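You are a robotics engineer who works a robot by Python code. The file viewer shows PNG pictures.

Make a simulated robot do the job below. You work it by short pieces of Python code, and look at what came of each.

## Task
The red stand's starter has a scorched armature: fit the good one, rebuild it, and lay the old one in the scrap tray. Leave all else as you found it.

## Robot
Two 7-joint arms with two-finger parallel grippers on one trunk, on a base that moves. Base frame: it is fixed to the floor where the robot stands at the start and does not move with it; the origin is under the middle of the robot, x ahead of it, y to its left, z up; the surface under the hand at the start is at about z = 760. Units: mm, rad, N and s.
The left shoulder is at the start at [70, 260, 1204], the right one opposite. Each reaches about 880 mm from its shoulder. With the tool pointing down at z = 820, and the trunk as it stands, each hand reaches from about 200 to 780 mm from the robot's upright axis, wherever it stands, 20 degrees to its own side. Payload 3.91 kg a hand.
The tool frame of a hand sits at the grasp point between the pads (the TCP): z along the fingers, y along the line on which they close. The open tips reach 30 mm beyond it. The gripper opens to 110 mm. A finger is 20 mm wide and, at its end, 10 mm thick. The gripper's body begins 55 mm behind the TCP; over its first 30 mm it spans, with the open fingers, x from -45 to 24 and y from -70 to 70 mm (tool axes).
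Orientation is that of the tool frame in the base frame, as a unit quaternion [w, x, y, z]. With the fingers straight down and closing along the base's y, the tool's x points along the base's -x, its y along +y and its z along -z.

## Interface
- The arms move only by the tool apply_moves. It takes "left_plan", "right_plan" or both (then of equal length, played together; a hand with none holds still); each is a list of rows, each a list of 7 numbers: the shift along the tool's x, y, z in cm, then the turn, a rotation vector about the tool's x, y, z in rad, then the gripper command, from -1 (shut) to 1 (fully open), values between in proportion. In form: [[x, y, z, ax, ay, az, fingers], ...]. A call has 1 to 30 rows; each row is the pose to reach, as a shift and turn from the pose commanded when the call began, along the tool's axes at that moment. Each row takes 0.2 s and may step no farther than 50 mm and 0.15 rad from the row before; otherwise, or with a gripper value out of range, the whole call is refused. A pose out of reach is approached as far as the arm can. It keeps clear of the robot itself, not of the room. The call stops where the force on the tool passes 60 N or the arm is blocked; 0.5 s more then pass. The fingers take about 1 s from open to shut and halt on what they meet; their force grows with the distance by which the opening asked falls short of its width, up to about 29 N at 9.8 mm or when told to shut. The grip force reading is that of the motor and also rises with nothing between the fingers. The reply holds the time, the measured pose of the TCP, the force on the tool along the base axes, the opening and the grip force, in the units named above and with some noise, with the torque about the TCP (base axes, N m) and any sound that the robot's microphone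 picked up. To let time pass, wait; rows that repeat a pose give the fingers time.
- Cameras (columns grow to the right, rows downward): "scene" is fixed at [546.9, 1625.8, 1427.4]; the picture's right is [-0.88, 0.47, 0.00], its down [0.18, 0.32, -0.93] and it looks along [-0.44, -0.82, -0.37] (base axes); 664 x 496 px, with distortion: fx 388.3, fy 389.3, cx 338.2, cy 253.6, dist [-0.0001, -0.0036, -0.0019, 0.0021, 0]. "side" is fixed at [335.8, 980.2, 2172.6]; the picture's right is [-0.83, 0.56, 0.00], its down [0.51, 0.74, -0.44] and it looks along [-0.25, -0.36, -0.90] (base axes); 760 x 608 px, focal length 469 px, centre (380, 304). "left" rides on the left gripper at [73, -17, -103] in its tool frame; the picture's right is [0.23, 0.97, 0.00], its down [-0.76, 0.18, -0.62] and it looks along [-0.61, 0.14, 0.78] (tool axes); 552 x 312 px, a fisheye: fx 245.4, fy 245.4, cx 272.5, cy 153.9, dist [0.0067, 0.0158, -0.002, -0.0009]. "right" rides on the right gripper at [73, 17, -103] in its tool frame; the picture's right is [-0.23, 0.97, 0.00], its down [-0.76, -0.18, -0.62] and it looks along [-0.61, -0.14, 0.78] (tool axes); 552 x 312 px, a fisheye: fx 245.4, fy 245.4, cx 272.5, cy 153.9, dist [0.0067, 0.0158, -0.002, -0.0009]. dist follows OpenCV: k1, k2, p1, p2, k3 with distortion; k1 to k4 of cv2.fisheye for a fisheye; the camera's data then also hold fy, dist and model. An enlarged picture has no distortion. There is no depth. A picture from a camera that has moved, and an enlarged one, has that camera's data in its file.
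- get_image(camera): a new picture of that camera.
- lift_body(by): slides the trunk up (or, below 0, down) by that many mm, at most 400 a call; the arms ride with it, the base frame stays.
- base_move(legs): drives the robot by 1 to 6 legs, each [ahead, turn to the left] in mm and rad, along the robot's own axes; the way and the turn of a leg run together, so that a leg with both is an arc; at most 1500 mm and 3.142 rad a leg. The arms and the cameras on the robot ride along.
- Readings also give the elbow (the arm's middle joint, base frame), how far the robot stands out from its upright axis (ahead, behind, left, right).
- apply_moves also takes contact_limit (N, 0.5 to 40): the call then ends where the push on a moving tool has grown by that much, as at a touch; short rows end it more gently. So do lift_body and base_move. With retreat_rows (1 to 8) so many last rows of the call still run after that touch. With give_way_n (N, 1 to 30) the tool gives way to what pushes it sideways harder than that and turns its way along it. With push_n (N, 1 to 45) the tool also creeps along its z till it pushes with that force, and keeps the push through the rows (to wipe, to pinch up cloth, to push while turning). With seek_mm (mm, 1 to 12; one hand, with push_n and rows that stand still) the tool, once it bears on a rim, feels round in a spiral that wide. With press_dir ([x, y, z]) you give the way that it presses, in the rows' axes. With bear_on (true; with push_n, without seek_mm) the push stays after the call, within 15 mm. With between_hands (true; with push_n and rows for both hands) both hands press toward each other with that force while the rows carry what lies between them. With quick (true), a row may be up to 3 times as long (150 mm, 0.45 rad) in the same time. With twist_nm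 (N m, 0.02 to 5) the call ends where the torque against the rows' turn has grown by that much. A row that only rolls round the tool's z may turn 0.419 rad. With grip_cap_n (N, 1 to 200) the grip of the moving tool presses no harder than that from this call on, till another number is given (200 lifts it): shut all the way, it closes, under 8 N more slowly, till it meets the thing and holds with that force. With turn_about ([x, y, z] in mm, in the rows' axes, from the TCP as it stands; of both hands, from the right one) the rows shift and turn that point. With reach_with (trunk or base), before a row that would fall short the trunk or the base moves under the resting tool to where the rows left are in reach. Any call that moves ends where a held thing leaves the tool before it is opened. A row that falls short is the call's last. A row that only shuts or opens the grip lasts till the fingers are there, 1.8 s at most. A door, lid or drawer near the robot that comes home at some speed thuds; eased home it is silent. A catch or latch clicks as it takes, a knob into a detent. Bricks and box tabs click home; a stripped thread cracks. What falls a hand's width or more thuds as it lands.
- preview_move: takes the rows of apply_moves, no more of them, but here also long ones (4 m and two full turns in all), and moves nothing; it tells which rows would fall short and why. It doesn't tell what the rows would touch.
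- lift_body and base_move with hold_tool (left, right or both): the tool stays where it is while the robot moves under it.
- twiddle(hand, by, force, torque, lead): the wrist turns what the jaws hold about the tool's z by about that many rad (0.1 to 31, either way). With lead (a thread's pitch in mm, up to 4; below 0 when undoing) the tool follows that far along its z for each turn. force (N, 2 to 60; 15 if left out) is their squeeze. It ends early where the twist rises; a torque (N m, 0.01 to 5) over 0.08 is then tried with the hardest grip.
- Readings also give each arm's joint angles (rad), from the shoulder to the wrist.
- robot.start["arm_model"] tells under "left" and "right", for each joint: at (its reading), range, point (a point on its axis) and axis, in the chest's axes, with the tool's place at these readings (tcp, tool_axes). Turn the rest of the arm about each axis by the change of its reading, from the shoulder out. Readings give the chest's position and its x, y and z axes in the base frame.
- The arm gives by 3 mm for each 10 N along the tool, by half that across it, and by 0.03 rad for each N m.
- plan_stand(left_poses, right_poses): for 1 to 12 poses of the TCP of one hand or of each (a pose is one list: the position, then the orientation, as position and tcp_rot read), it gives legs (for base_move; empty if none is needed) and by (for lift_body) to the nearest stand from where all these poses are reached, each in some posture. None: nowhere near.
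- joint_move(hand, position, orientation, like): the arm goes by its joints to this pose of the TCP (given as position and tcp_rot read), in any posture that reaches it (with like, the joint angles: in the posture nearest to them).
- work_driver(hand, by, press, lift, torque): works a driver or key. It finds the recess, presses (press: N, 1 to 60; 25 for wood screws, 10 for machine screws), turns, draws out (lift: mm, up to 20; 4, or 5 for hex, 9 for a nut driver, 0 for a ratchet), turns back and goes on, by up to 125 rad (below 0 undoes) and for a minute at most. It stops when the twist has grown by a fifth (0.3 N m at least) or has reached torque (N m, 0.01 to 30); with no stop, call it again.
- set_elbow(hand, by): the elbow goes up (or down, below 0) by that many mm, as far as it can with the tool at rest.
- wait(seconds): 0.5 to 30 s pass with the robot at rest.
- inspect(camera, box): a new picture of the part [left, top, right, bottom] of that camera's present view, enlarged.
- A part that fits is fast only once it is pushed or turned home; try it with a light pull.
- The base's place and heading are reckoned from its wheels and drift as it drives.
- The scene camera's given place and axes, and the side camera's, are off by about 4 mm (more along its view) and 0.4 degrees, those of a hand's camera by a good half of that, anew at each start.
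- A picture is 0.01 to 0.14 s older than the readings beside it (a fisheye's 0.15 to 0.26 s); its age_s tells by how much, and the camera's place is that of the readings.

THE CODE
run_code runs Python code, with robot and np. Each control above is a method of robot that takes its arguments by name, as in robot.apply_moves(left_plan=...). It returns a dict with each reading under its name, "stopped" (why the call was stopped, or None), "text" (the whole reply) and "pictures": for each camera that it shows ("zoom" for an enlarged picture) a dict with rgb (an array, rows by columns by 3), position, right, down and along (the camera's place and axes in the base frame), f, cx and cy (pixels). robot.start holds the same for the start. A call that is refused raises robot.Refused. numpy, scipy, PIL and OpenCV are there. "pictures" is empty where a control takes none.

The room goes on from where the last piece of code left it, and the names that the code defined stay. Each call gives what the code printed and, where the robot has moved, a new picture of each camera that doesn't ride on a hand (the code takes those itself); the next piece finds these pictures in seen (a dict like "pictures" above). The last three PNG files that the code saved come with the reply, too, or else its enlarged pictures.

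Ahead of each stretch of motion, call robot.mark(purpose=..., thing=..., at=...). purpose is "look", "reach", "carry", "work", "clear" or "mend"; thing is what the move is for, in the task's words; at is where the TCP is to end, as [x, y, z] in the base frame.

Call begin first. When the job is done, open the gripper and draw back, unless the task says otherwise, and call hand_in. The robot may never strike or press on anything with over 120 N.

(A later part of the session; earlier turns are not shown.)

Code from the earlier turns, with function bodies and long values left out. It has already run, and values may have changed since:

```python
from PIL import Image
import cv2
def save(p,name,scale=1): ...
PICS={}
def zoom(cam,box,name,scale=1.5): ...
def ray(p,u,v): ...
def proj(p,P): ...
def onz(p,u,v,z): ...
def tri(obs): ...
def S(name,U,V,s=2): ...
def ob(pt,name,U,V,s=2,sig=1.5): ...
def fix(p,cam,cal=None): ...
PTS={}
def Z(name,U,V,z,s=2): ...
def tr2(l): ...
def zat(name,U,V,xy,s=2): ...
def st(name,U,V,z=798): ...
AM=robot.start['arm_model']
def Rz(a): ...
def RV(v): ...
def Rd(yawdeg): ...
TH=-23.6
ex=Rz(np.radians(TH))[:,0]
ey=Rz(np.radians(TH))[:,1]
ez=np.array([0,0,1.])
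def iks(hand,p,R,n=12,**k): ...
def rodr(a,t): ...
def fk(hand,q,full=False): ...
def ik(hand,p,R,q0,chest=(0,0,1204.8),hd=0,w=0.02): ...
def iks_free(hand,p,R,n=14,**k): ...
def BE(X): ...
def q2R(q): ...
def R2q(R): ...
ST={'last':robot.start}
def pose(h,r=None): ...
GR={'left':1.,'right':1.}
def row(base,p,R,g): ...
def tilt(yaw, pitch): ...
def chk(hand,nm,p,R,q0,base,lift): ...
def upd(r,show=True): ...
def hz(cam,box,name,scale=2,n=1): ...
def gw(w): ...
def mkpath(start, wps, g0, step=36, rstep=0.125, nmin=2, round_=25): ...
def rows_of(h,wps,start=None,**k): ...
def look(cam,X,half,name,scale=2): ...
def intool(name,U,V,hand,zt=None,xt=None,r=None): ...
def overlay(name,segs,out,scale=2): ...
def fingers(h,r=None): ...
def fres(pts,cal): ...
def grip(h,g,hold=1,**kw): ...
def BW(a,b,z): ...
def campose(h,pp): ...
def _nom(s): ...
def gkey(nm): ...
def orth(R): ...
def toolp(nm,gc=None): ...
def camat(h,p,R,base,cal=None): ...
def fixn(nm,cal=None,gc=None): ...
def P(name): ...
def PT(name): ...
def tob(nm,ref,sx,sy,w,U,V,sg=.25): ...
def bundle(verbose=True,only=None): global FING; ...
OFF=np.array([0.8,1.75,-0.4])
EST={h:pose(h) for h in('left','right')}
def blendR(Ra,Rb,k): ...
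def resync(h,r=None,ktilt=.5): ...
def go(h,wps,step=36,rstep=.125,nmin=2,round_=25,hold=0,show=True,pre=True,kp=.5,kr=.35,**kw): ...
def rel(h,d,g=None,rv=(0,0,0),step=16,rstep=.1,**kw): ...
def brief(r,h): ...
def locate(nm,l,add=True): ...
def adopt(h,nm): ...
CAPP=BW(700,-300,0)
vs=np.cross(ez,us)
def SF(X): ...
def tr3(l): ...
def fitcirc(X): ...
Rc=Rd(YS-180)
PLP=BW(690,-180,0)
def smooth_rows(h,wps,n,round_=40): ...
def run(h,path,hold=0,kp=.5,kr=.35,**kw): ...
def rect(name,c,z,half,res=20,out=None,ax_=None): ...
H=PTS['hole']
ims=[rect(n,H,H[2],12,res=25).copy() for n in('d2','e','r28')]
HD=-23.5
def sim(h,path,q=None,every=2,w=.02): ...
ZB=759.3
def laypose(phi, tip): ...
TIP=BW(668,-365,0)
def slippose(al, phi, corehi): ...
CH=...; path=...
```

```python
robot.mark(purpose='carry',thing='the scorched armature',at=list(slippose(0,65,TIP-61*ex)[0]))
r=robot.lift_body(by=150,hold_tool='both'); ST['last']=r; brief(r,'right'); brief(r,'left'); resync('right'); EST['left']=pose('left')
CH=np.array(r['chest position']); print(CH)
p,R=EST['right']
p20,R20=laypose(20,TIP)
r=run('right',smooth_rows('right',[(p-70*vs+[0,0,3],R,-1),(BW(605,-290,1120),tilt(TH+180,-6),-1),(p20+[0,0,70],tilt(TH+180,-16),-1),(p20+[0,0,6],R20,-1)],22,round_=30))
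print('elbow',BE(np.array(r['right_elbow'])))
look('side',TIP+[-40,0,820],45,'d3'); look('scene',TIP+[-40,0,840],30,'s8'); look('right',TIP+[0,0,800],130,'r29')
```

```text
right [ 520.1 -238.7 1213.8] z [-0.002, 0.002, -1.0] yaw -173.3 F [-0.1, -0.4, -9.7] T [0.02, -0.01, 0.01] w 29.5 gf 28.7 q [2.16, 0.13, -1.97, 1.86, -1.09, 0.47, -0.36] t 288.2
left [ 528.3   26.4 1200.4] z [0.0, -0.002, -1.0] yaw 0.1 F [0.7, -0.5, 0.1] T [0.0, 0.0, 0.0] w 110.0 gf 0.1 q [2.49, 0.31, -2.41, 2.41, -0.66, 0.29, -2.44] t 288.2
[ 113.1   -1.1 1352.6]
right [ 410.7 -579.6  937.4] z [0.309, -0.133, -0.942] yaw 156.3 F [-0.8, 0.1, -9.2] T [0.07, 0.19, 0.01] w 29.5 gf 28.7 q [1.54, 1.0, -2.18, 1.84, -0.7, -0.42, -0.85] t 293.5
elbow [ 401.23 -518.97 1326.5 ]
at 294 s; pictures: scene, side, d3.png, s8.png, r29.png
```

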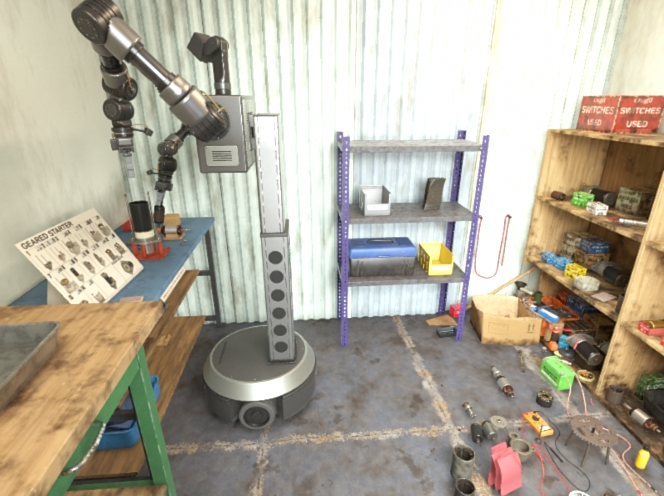

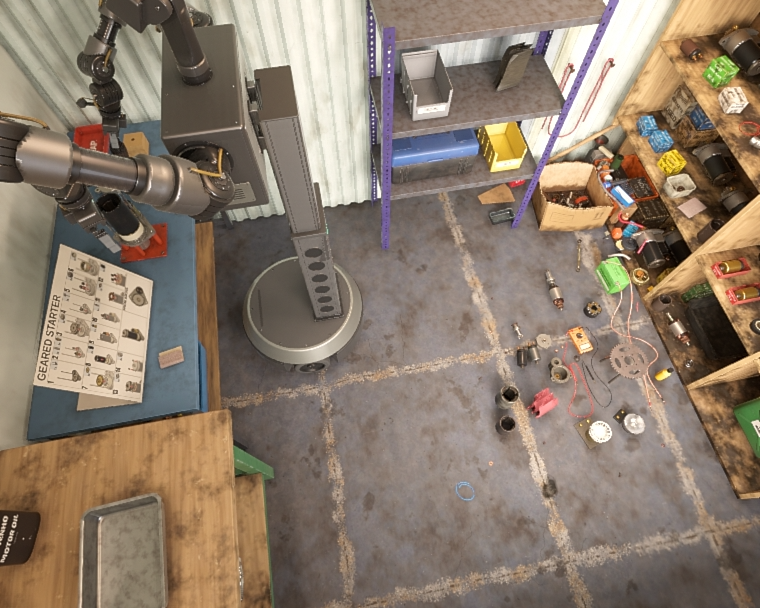

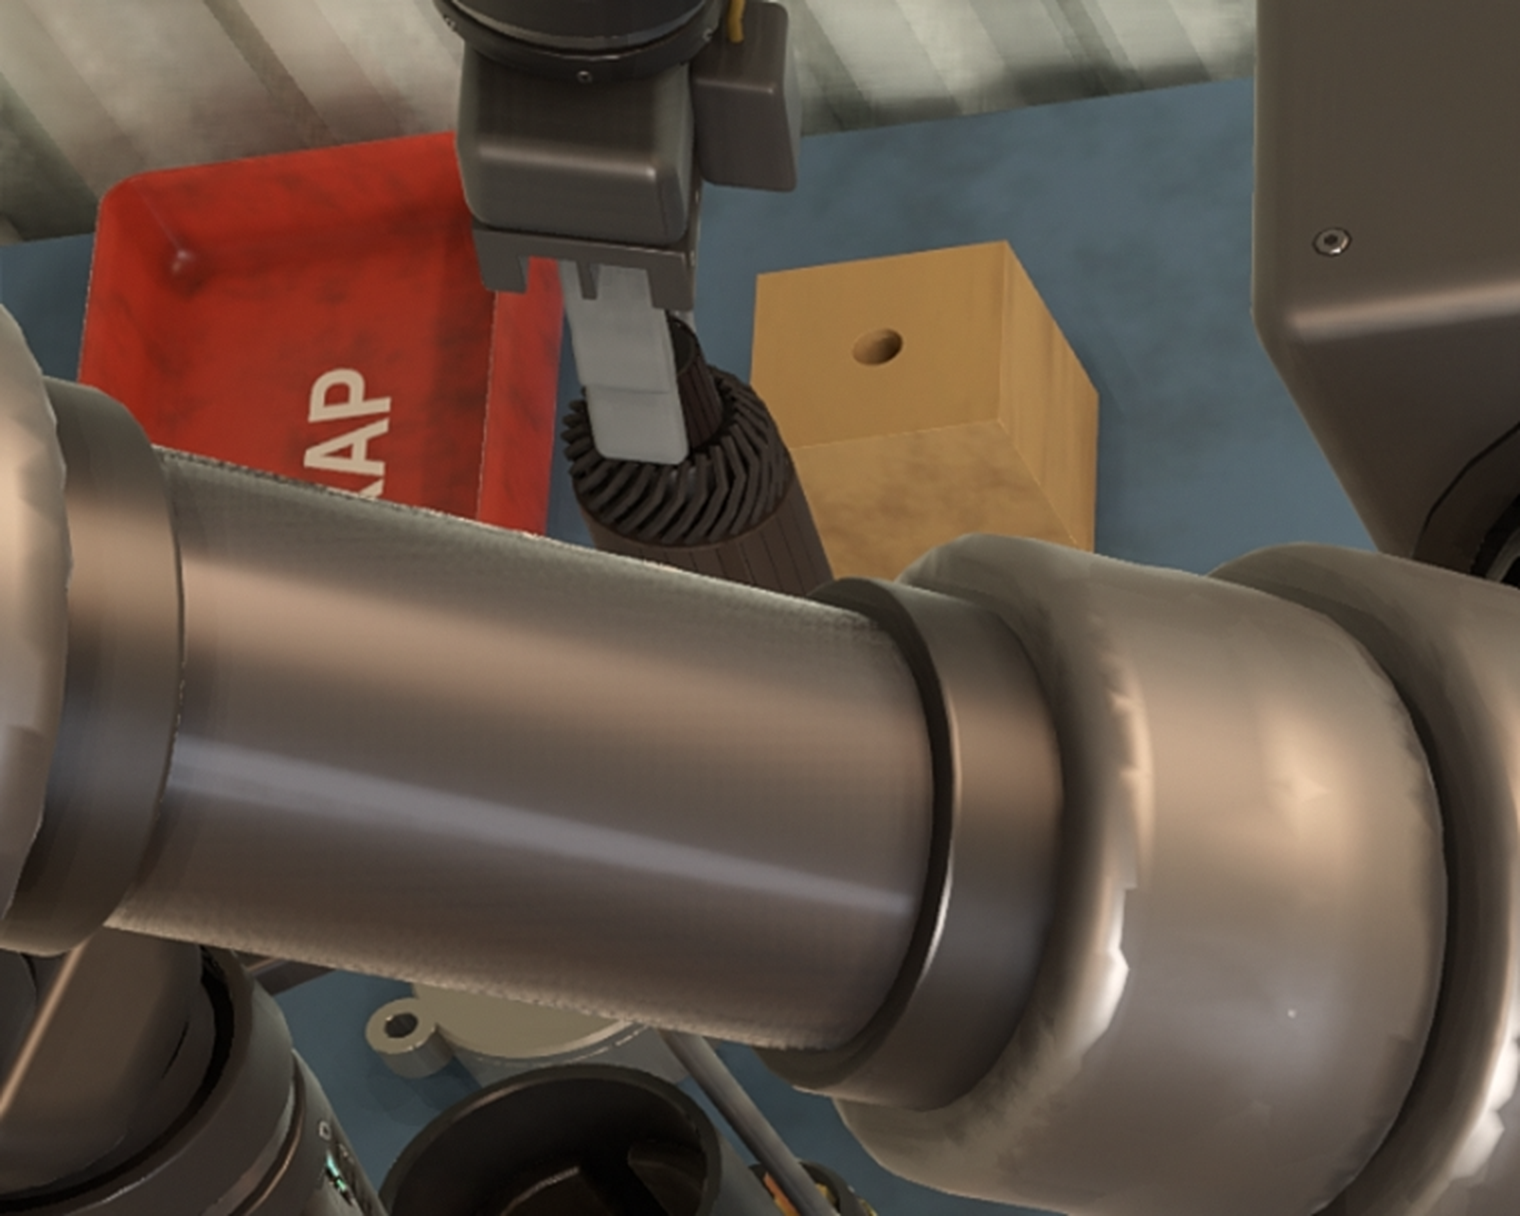

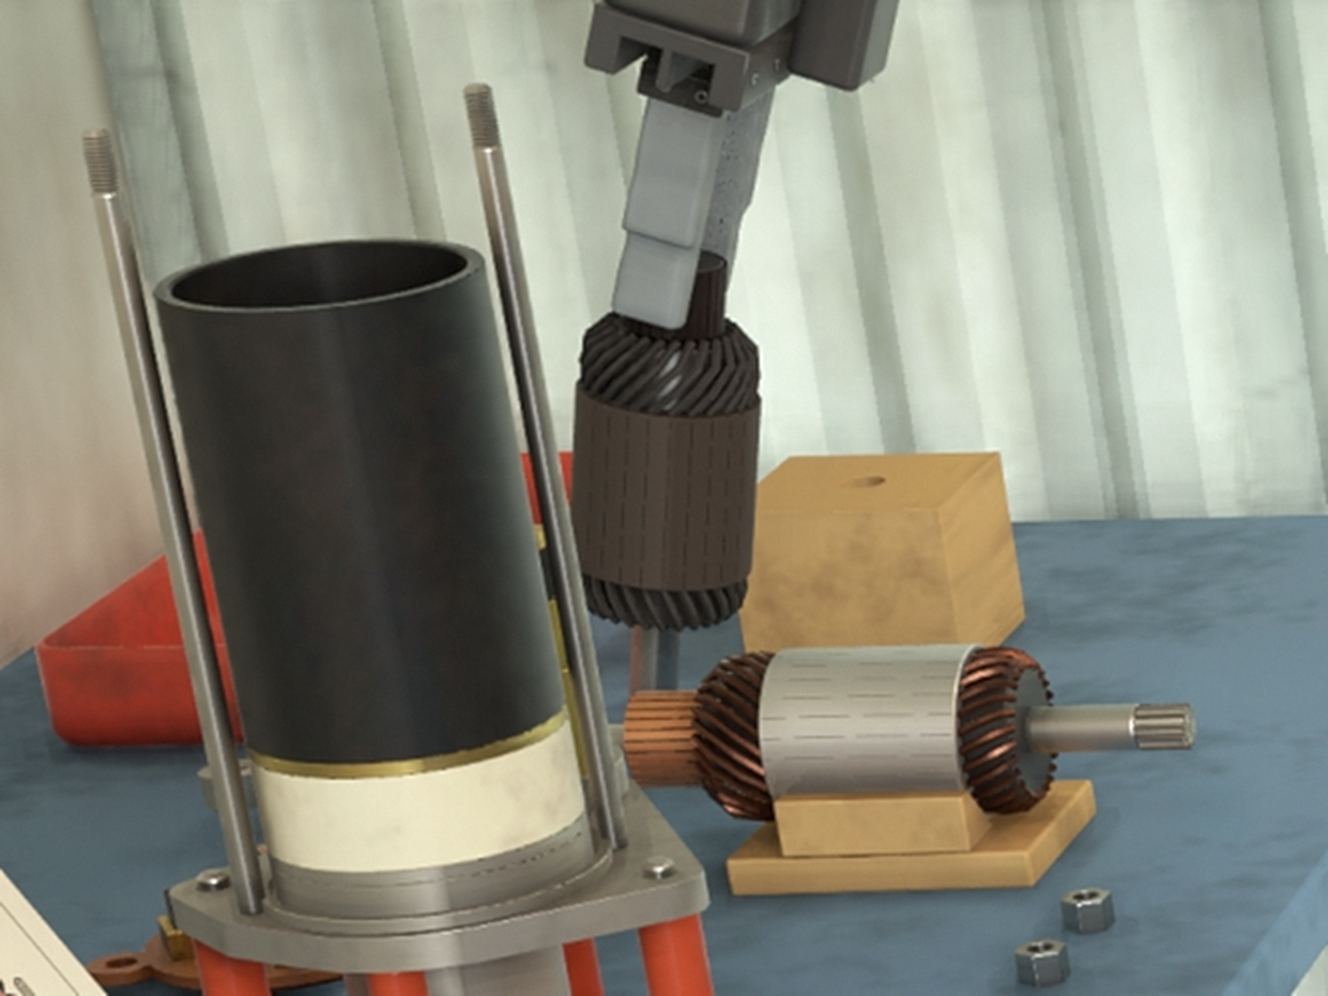

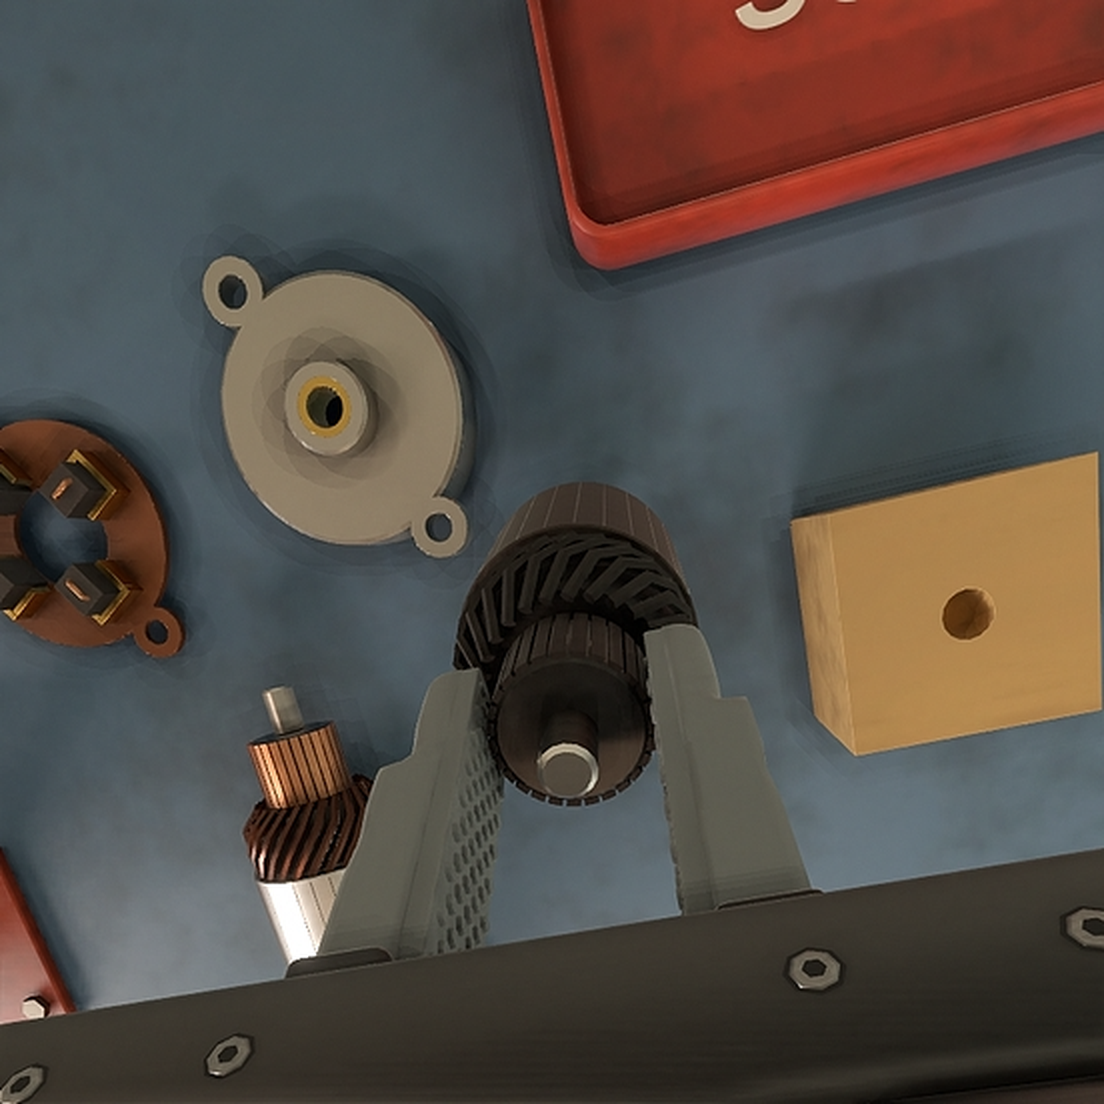

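```python
def onplane(name,U,V,n,c):
    o,d=ray(P(name),(U+.5)/2-.5,(V+.5)/2-.5); return o+d*((c-o@n)/(d@n))
p,R=pose('right'); print('tcp',BE(p-OFF))
eyc=(p-OFF)@ey
pts=np.array([BE((onplane('s8',*a_,ey,eyc)+onplane('s8',*b_,ey,eyc))/2) for a_,b_ in[((576,392),(761,398)),((573,520),(756,520)),((631,640),(680,640)),((629,685),(678,685))]]); print(pts)
d=pts[-1]-pts[0]; print('lean',np.degrees(np.arctan2(d[0],-d[2])))
def intoolpt(name,U,V,n,c):
    o,d=ray(PT(name),(U+.5)/2-.5,(V+.5)/2-.5); n=np.array(n,float); return o+d*((c-o@n)/(d@n))
print('stub top',intoolpt('r29',567,772,[0,0,1],-1),'was',intoolpt('r25',570,783,[0,0,1],-1.1))
print('comm top edge near',intoolpt('r29',577,652,[0,1,0],0),'was',intoolpt('r25',572,600,[0,1,0],0))
for a_ in [('hole','r29',968,614),('blkBL','r29',830,514),('blkFL','r29',859,754),('capB','r29',325,406),('capE1','r29',231,290),('capE2','r29',438,526),('capB','l6',354,746),('capE2','l6',309,620),('capB','r16',563,707),('capE1','r16',483,321),('capE2','r16',621,897)]: ob(*a_)
```

```text
tcp [ 608.36 -368.62  937.8 ]
[[ 623.3  -368.62  879.98]
 [ 631.26 -368.62  838.88]
 [ 640.64 -368.62  798.91]
 [ 643.74 -368.62  783.77]]
lean 11.998619106471919
stub top [ 3.2   0.05 -1.  ] was [-0.15  0.02 -1.1 ]
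comm top edge near [-4.97  0.   57.39] was [-0.95  0.   43.49]
at 294 s; pictures: none, as the robot has not moved
```

```python
EYC=EST['right'][0]@ey; TIPX=649.5
def arcpose(lean,phi,dz=0):
    f=np.radians(lean); d=np.sin(f)*ex-np.cos(f)*ez
    if lean<=71.8: com=BW(TIPX,EYC,ZB+7*np.sin(f))-156*d
    else:
        f0=np.radians(71.8); e0=BW(TIPX,EYC,ZB+7*np.sin(f0))-61*(np.sin(f0)*ex-np.cos(f0)*ez)-27*(np.cos(f0)*ex+np.sin(f0)*ez)
        com=e0+27*(np.cos(f)*ex+np.sin(f)*ez)-95*d
    R=tilt(TH+180,-phi); return com-R@np.array([0,0,22.4])+[0,0,dz],R,-1.
print(BE(arcpose(12,20)[0]),BE(EST['right'][0]),BE(arcpose(90,60)[0]))
path=[arcpose(12,20),arcpose(14,22)]+[arcpose(l,l+8) for l in(18,23,28,33,37,40)]
r=run('right',path,kp=0)
print('elbow',BE(np.array(r['right_elbow'])))
sim('right',[arcpose(l,min(60,l+8)) for l in(45,52,60,70,80,90)],every=1,w=.004)
look('scene',TIP+[-80,0,820],30,'s8')
```

```text
[ 609.4  -365.85  934.4 ] [ 607.69 -365.85  936.87] [ 468.72 -365.85  797.55]
right [ 340.5 -548.3  900.5] z [0.685, -0.299, -0.664] yaw 156.5 F [-0.9, -0.1, -3.9] T [-0.05, 0.1, -0.03] w 29.6 gf 28.8 q [0.94, 1.19, -2.16, 2.03, 0.65, -0.77, -1.82] t 295.6
elbow [ 299.7 -554.6 1238.7]
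0 [ 521. -366.  888.] [ 0.25  1.17 -1.39  1.98  0.66 -0.65 -2.09] e0.0 m0.53 j4 elb [ 224. -552. 1185.] wr [ 370. -366. 1002.]
1 [ 507. -366.  872.] [ 0.05  1.09 -1.26  1.9   0.84 -0.49 -2.24] e0.0 m0.62 j4 elb [ 194. -537. 1151.] wr [ 343. -366.  967.]
2 [ 495. -366.  855.] [ 0.01  1.06 -1.25  1.85  0.86 -0.44 -2.24] e0.0 m0.61 j5 elb [ 186. -530. 1141.] wr [ 330. -366.  950.]
3 [ 484. -366.  830.] [-0.02  1.01 -1.25  1.77  0.87 -0.39 -2.23] e0.0 m0.60 j5 elb [ 179. -521. 1127.] wr [ 319. -366.  925.]
4 [ 475. -366.  814.] [-0.04  0.98 -1.25  1.71  0.88 -0.35 -2.22] e0.0 m0.59 j5 elb [ 174. -513. 1117.] wr [ 310. -366.  909.]
5 [ 469. -366.  798.] [-0.06  0.95 -1.25  1.65  0.88 -0.32 -2.21] e0.0 m0.58 j5 elb [ 171. -506. 1108.] wr [ 304. -366.  893.]
at 296 s; pictures: scene, side, s8.png
```

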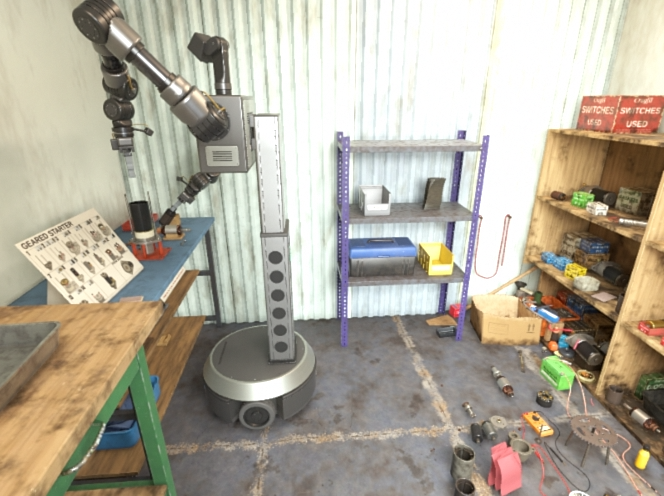

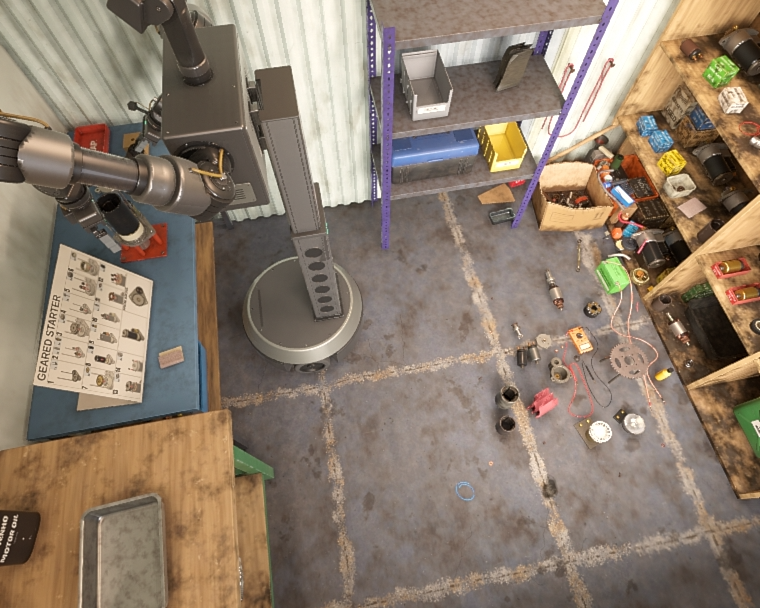

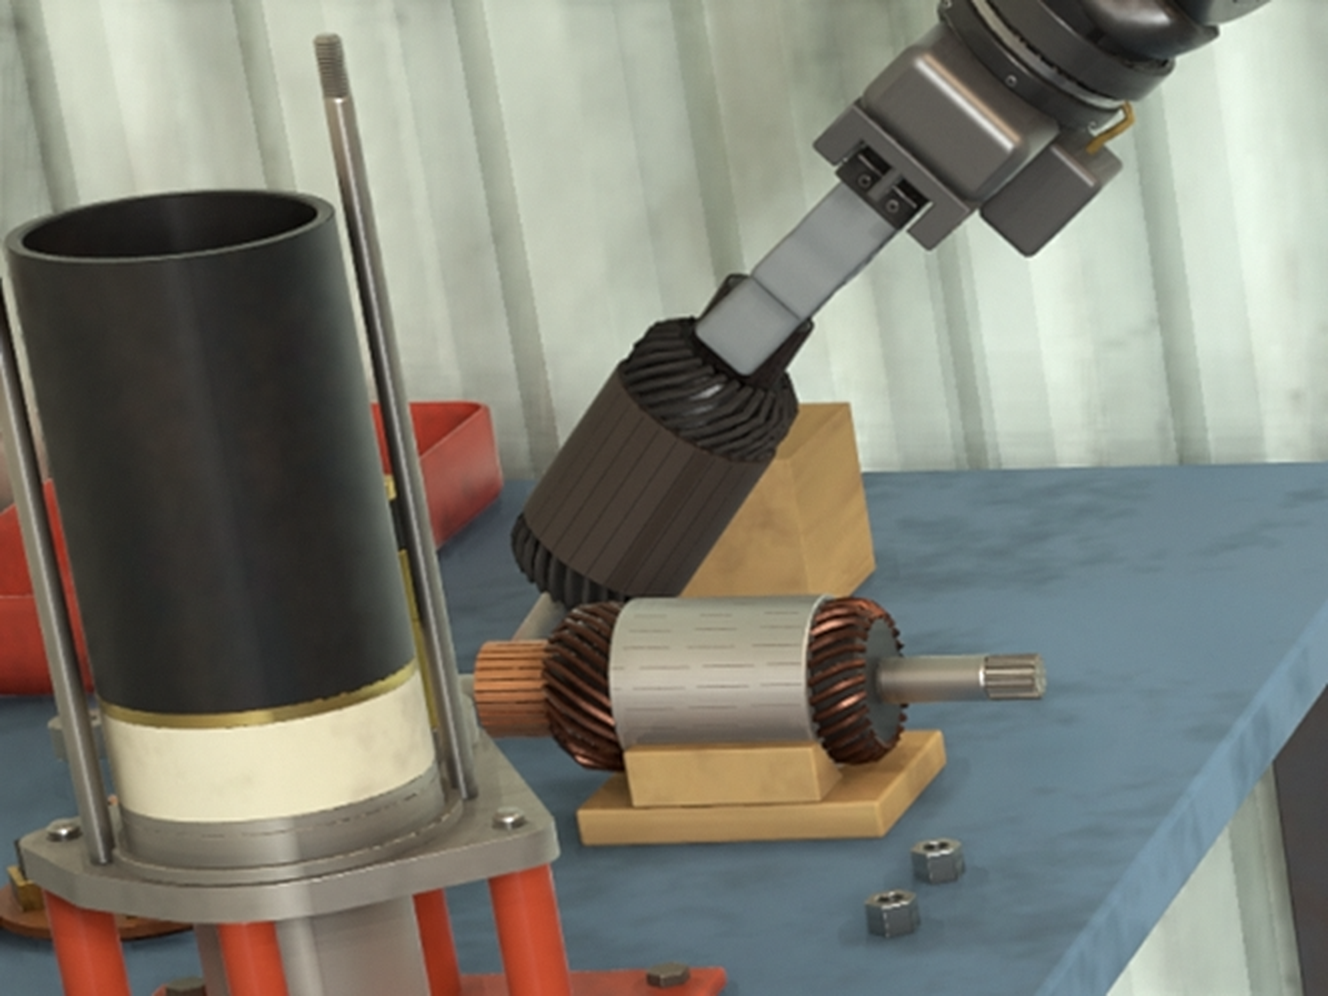

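```python
path=[arcpose(l,min(60,l+8)) for l in(43,47,52,57,62,67,72,77,81,84,86)]
r=run('right',path,kp=0)
print('elbow',BE(np.array(r['right_elbow'])))
if r['stopped'] is None:
    r=run('right',[arcpose(l,60) for l in(87.5,89,90)]+[arcpose(90,60,-1.5),arcpose(90,60,-3)],contact_limit=5,kp=0)
look('scene',TIP+[-110,0,800],26,'s8'); look('right',BW(540,-365,786),110,'r30')
```

```text
right [ 285.6 -524.1  805.5] z [0.796, -0.349, -0.494] yaw 156.7 F [0.8, -0.9, -1.4] T [-0.07, -0.14, -0.03] w 29.6 gf 28.6 q [0.41, 0.95, -2.01, 1.63, 1.22, -0.51, -2.04] t 298.0
elbow [ 258.39 -506.52 1124.2 ]
right [ 283.9 -523.5  799.3] z [0.796, -0.346, -0.496] yaw 156.8 F [-0.2, -0.1, -2.0] T [-0.01, -0.03, -0.01] w 29.4 gf 29.6 q [0.4, 0.94, -2.01, 1.61, 1.21, -0.5, -2.03] t 299.6
   >> stopped in row 5 (right hand): the force on the tool changed by as much as was asked; the commanded pose now lies on the row's line, as far along as the tool got |
at 300 s; pictures: scene, side, s8.png, r30.png
```

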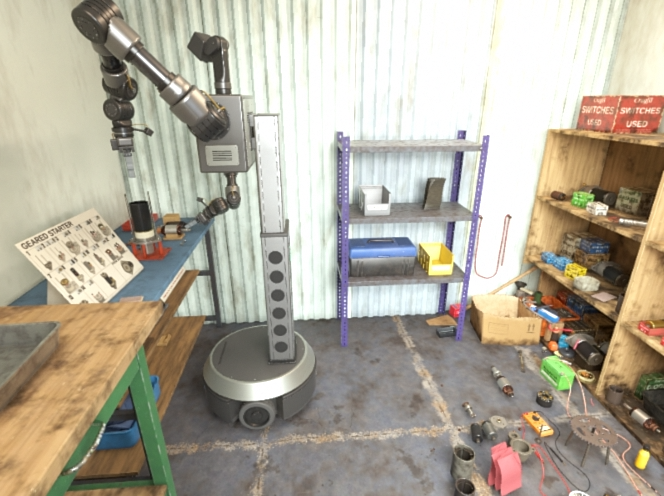

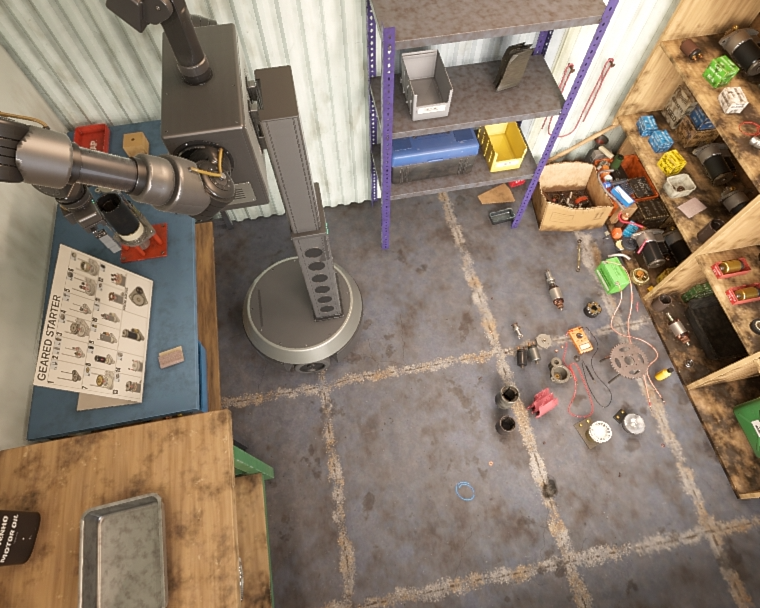

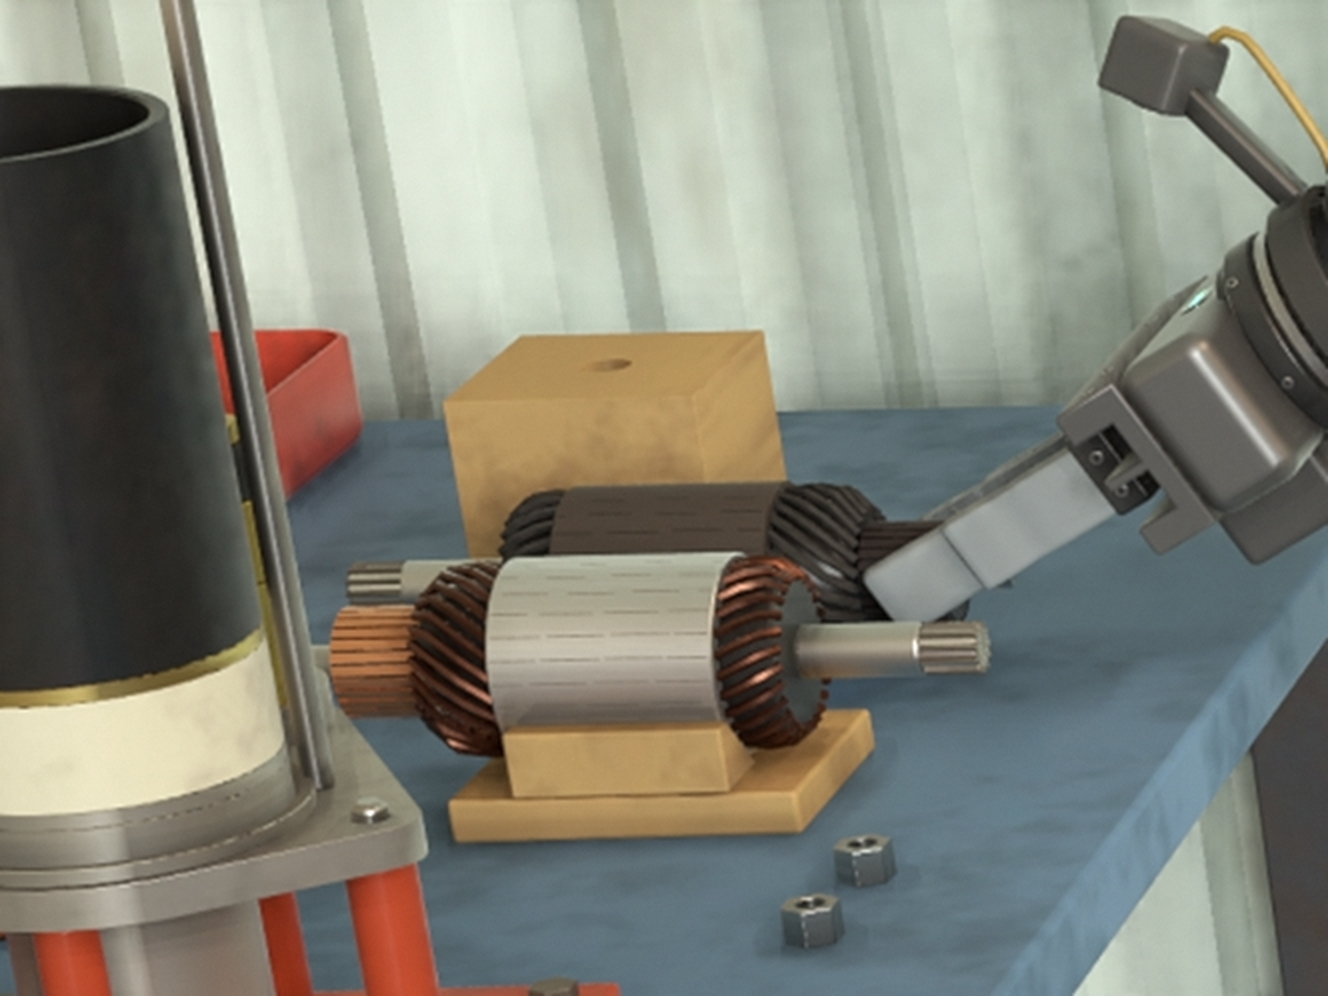

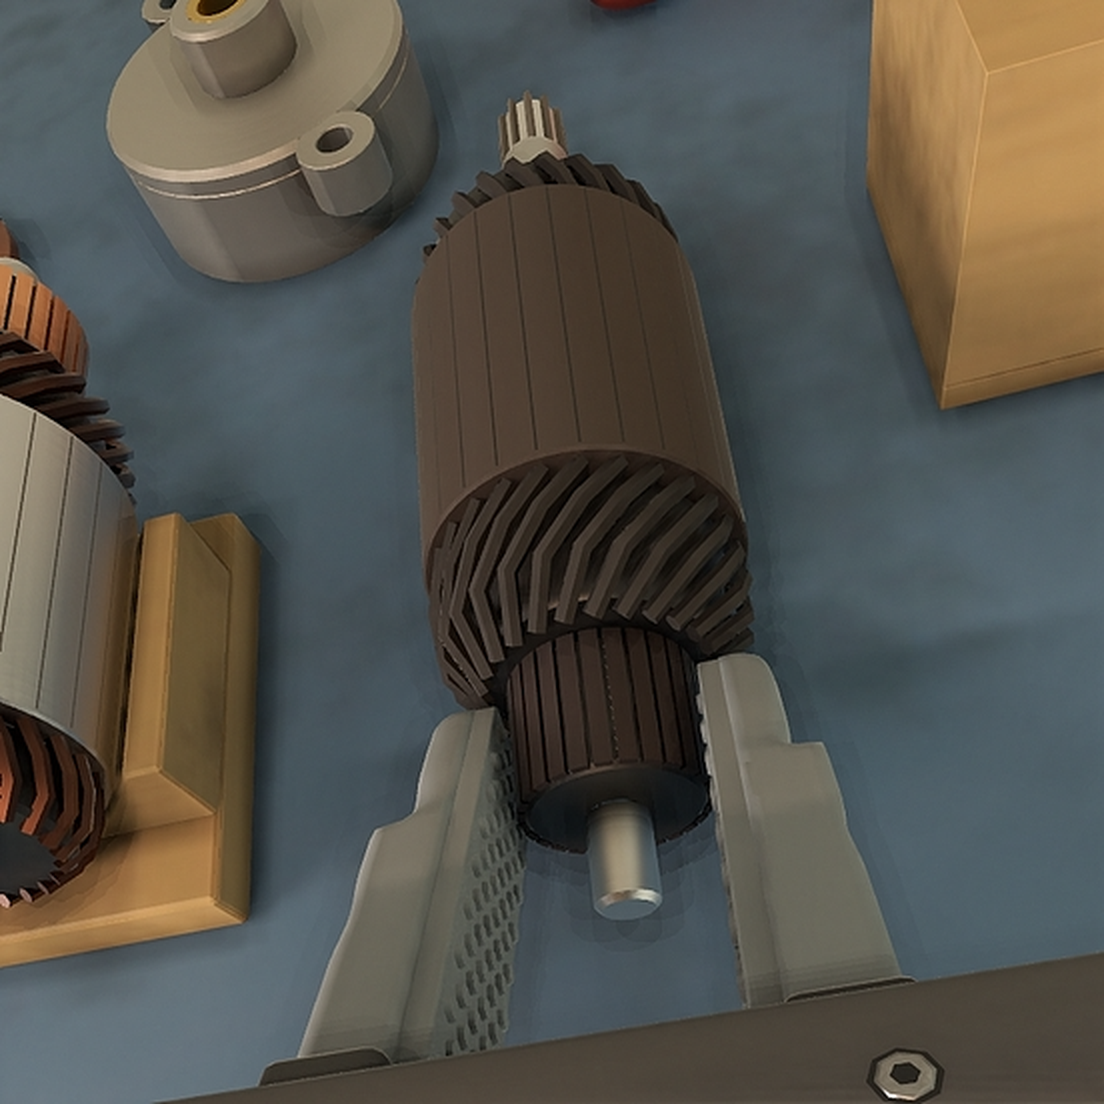

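```python
robot.mark(purpose='clear',thing='the scorched armature',at=list(BW(452,-360,830)))
r=robot.apply_moves(right_plan=[[0,0,0,0,0,0,gw(w)] for w in(27,31,38)]); GR['right']=gw(38); ST['last']=r; brief(r,'right')
p,R=EST['right']; CORE=BW(534.5,-257.2,0)+OFF*[1,1,0]
path=mkpath(EST['right'],[(p-18*ex+[0,0,38],R,gw(48)),(BW(485,-290,890),tilt(TH+180,-42),gw(66)),(CORE+[0,0,895],tilt(TH+180,-8),gw(74)),(CORE+[0,0,872],Rd(TH+180),gw(74))],GR['right'],step=30,round_=15)
sim('right',path,w=.004)
robot.mark(purpose='reach',thing='the good armature',at=list(CORE+[0,0,821]))
r=run('right',path); print('elbow',BE(np.array(r['right_elbow'])))
look('right',BW(540,-257,800),120,'r31'); look('scene',CORE+[0,0,810],22,'s13')
```

```text
right [ 283.4 -522.6  798.9] z [0.794, -0.344, -0.501] yaw 156.8 F [-0.6, -0.5, -0.1] T [-0.01, 0.0, 0.0] w 38.1 gf 0.0 q [0.4, 0.94, -2.0, 1.61, 1.21, -0.5, -2.02] t 301.6
0 [ 464. -366.  812.] [-0.08  0.98 -1.24  1.72  0.9  -0.34 -2.24] e0.0 m0.57 j5 elb [ 167. -513. 1117.] wr [ 299. -366.  907.]
2 [ 462. -343.  853.] [-0.04  1.06 -1.26  1.96  0.87 -0.54 -2.32] e0.0 m0.55 j4 elb [ 175. -531. 1141.] wr [ 307. -343.  963.]
4 [ 481. -299.  884.] [ 0.21  1.08 -1.38  2.15  0.68 -0.91 -2.23] e0.0 m0.36 j4 elb [ 223. -534. 1153.] wr [ 349. -299. 1021.]
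6 [ 501. -279.  892.] [ 0.36  1.03 -1.04  2.16 -0.59 -1.07 -1.31] e0.0 m0.35 j4 elb [ 265. -527. 1155.] wr [ 404. -279. 1055.]
8 [ 521. -265.  894.] [ 1.09  0.9  -1.74  2.06 -1.01 -0.77 -0.6 ] e0.0 m0.45 j5 elb [ 402. -493. 1229.] wr [ 465. -265. 1075.]
10 [ 535. -255.  882.] [ 1.25  0.76 -1.89  1.86 -1.07 -0.42 -0.53] e0.0 m0.39 j5 elb [ 451. -456. 1252.] wr [ 523. -255. 1072.]
11 [ 535. -255.  872.] [ 1.25  0.74 -1.91  1.8  -1.08 -0.35 -0.56] e0.0 m0.39 j5 elb [ 457. -447. 1249.] wr [ 535. -255. 1062.]
right [ 388.3 -448.4  871.5] z [-0.002, 0.0, -1.0] yaw 156.7 F [0.5, -0.1, 0.0] T [-0.01, 0.01, 0.04] w 73.2 gf 0.0 q [1.26, 0.74, -1.92, 1.79, -1.07, -0.34, -0.56] t 304.6
elbow [ 457.33 -449.07 1247.4 ]
at 305 s; pictures: scene, side, r31.png, s13.png
```

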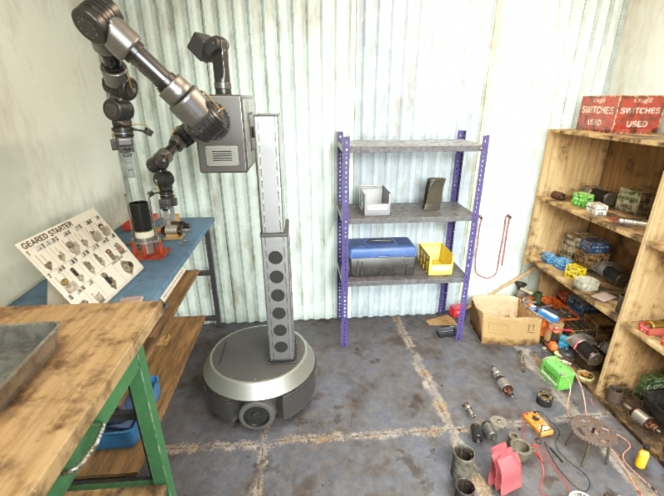

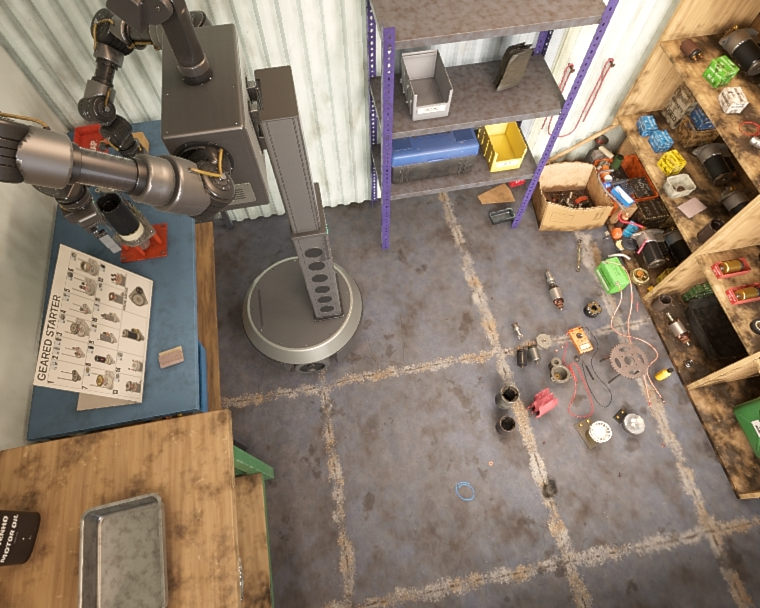

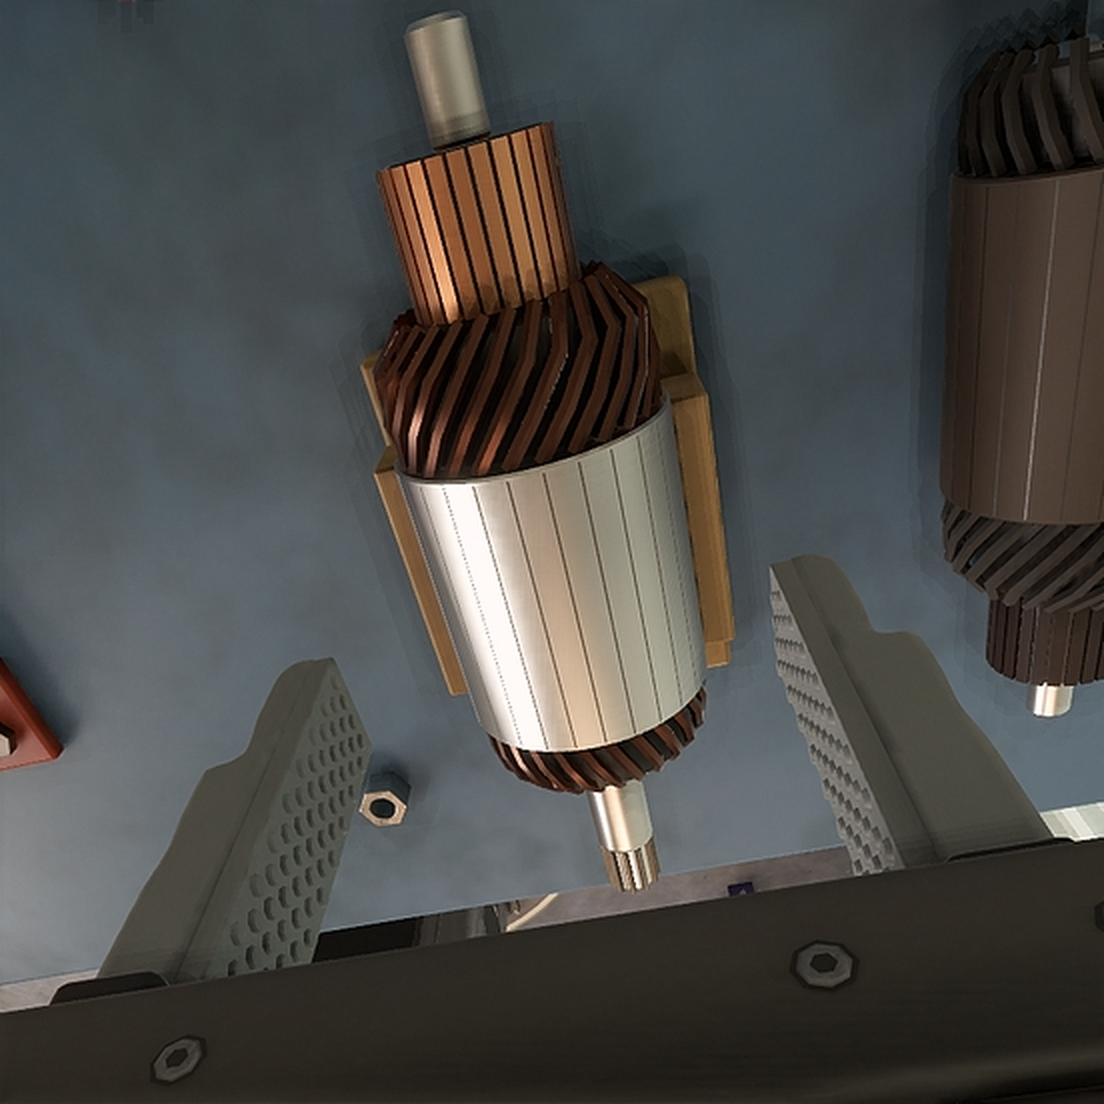

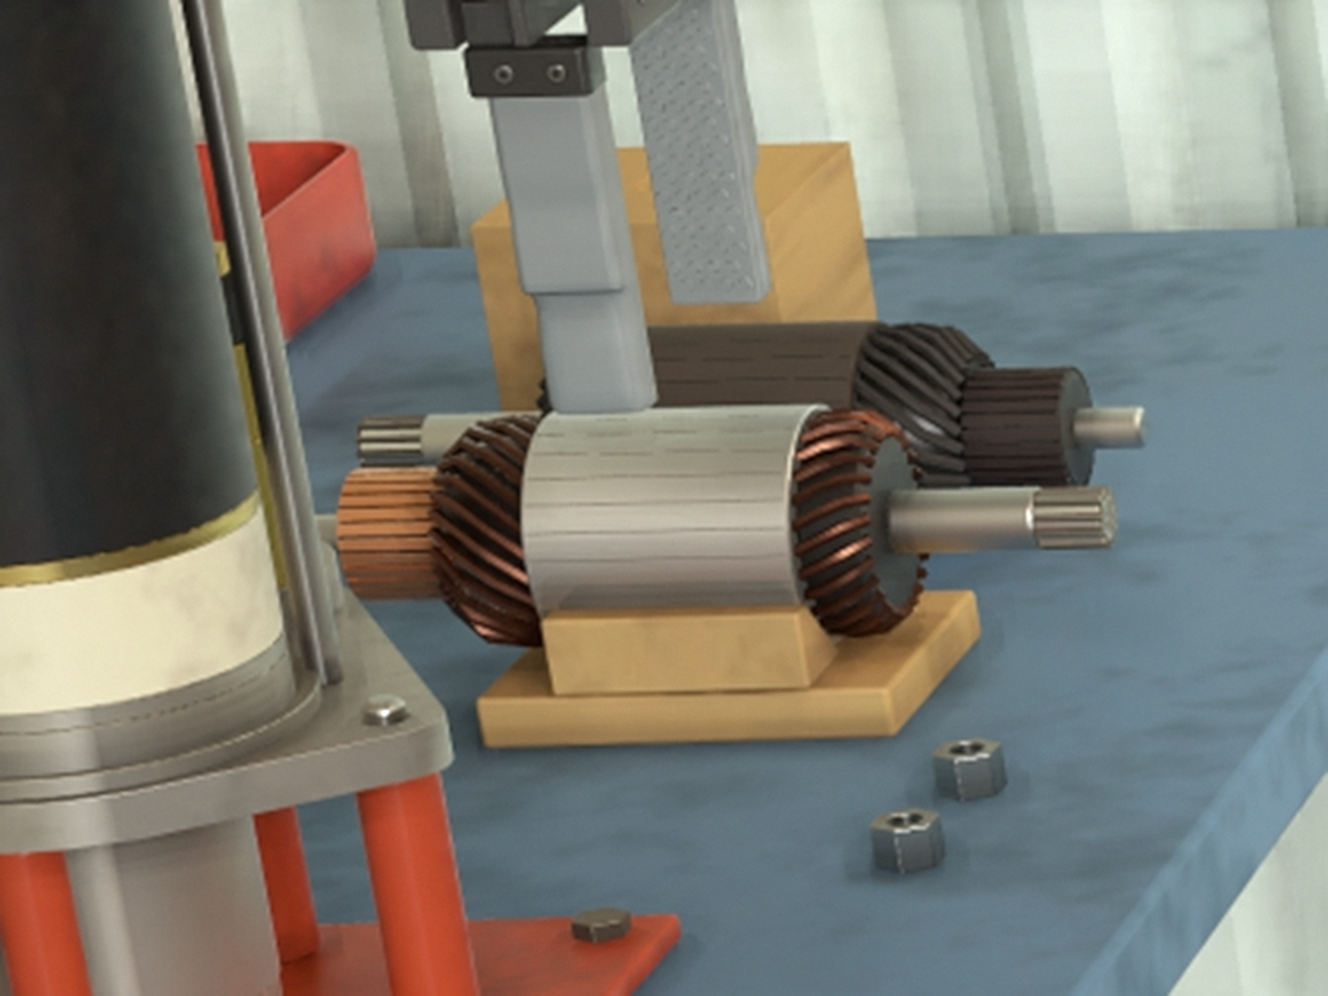

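```python
for a_ in [('nut2','r31',384,808),('nut2','s13',969,749),('nut1','s13',906,819),('bFR','s13',601,919),('pinN','s13',384,707)]: ob(*a_)
bundle(only=['near','far','hole','nut1','nut2','pinion','stub','capB','capE1','capE2','crFL'])
print('pinion end',BE(onplane('s13',1106,515,ey,-257.2)),'wedge top',BE(onplane('s13',797,611,ey,-224)),BE(onplane('s13',545,616,ey,-224)),'base bot',BE(onplane('s13',893,735,ey,-222)))
print('wedge',BE(tr2([('s13',545,616),('r31',374,474)])[0]))
za=801.3
for nm,U,V in [('core hi L',397,468),('core hi R',668,396),('core lo L',478,722),('core lo R',705,678),('stub L',404,32),('stub R',467,14),('pin L',609,878),('pin R',661,872)]: print(nm,BE(Z('r31',U,V,za)))
print('tool',BE(toolp('r31')[0]),BE(EST['right'][0]))
```

```text
scene [ 1.01 -1.44 13.08] [-0.02  0.18 -0.02] sd [2.68 2.76 2.99] [0.08 0.08 0.08]
side [-0.58  0.22 -2.34] [-0.1   0.01 -0.01] sd [2.5  2.09 2.95] [0.07 0.08 0.09]
left [-0.71  0.13  3.54] [-0.1   0.04  0.23] sd [0.91 0.79 0.84] [0.09 0.11 0.11]
right [ 0.19  1.38 -5.47] [-0.08 -0.15 -0.21] sd [0.17 0.37 0.57] [0.05 0.06 0.07]
drift [ 1.53 -0.76  0.2 ] [0.01 0.   0.15] sd [0.71 0.89 0.42] [0.05 0.05 0.1 ]
capB [ 522.39 -555.39  799.99] [0.55 0.49 1.08]
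capE1 [ 567.21 -550.81  787.96] [0.53 0.52 1.42]
capE2 [ 477.6  -559.94  786.95] [0.6 0.5 1.1]
crFL [ 356.8  -396.93  771.87] [0.65 1.6  1.37]
far [ 563.91 -235.21 1051.57] [0.22 0.19 0.6 ]
hole [ 365.18 -674.83  820.45] [0.63 0.63 1.03]
near [ 474.34 -245.81 1051.72] [0.19 0.18 0.59]
nut1 [ 365.39 -312.59  770.32] [0.31 0.36 0.81]
nut2 [ 346.2  -354.98  769.99] [0.34 0.39 0.78]
pinion [ 304.35 -413.65  800.47] [0.79 2.79 1.6 ]
stub [ 467.71 -484.89  802.48] [0.66 0.83 1.7 ]
fing [ 9.23  0.95 30.02] tob 1.2 rms 0.73637085935124 [('boss', 'b', [2.7, 0.7]), ('boss', 'c', [-3.1, -0.7]), ('bFL', 'c', [-2.5, -0.1]), ('crFL', 'b', [-3.5, -2.5])]
pinion end [ 444.32 -257.2   800.68] wedge top [ 504.12 -224.    790.58] [ 558.58 -224.    790.86] base bot [ 486.92 -222.    761.47]
wedge [ 558.76 -223.46  790.94]
core hi L [ 562.06 -230.91  801.3 ]
core hi R [ 563.45 -284.25  801.3 ]
core lo L [ 501.93 -230.2   801.3 ]
core lo R [ 502.07 -283.81  801.3 ]
stub L [ 622.83 -253.03  801.3 ]
stub R [ 622.68 -262.81  801.3 ]
pin L [ 445.74 -251.07  801.3 ]
pin R [ 444.85 -265.13  801.3 ]
tool [ 535.4  -256.7   870.38] [ 534.94 -255.36  871.75]
at 305 s; pictures: none, as the robot has not moved
```

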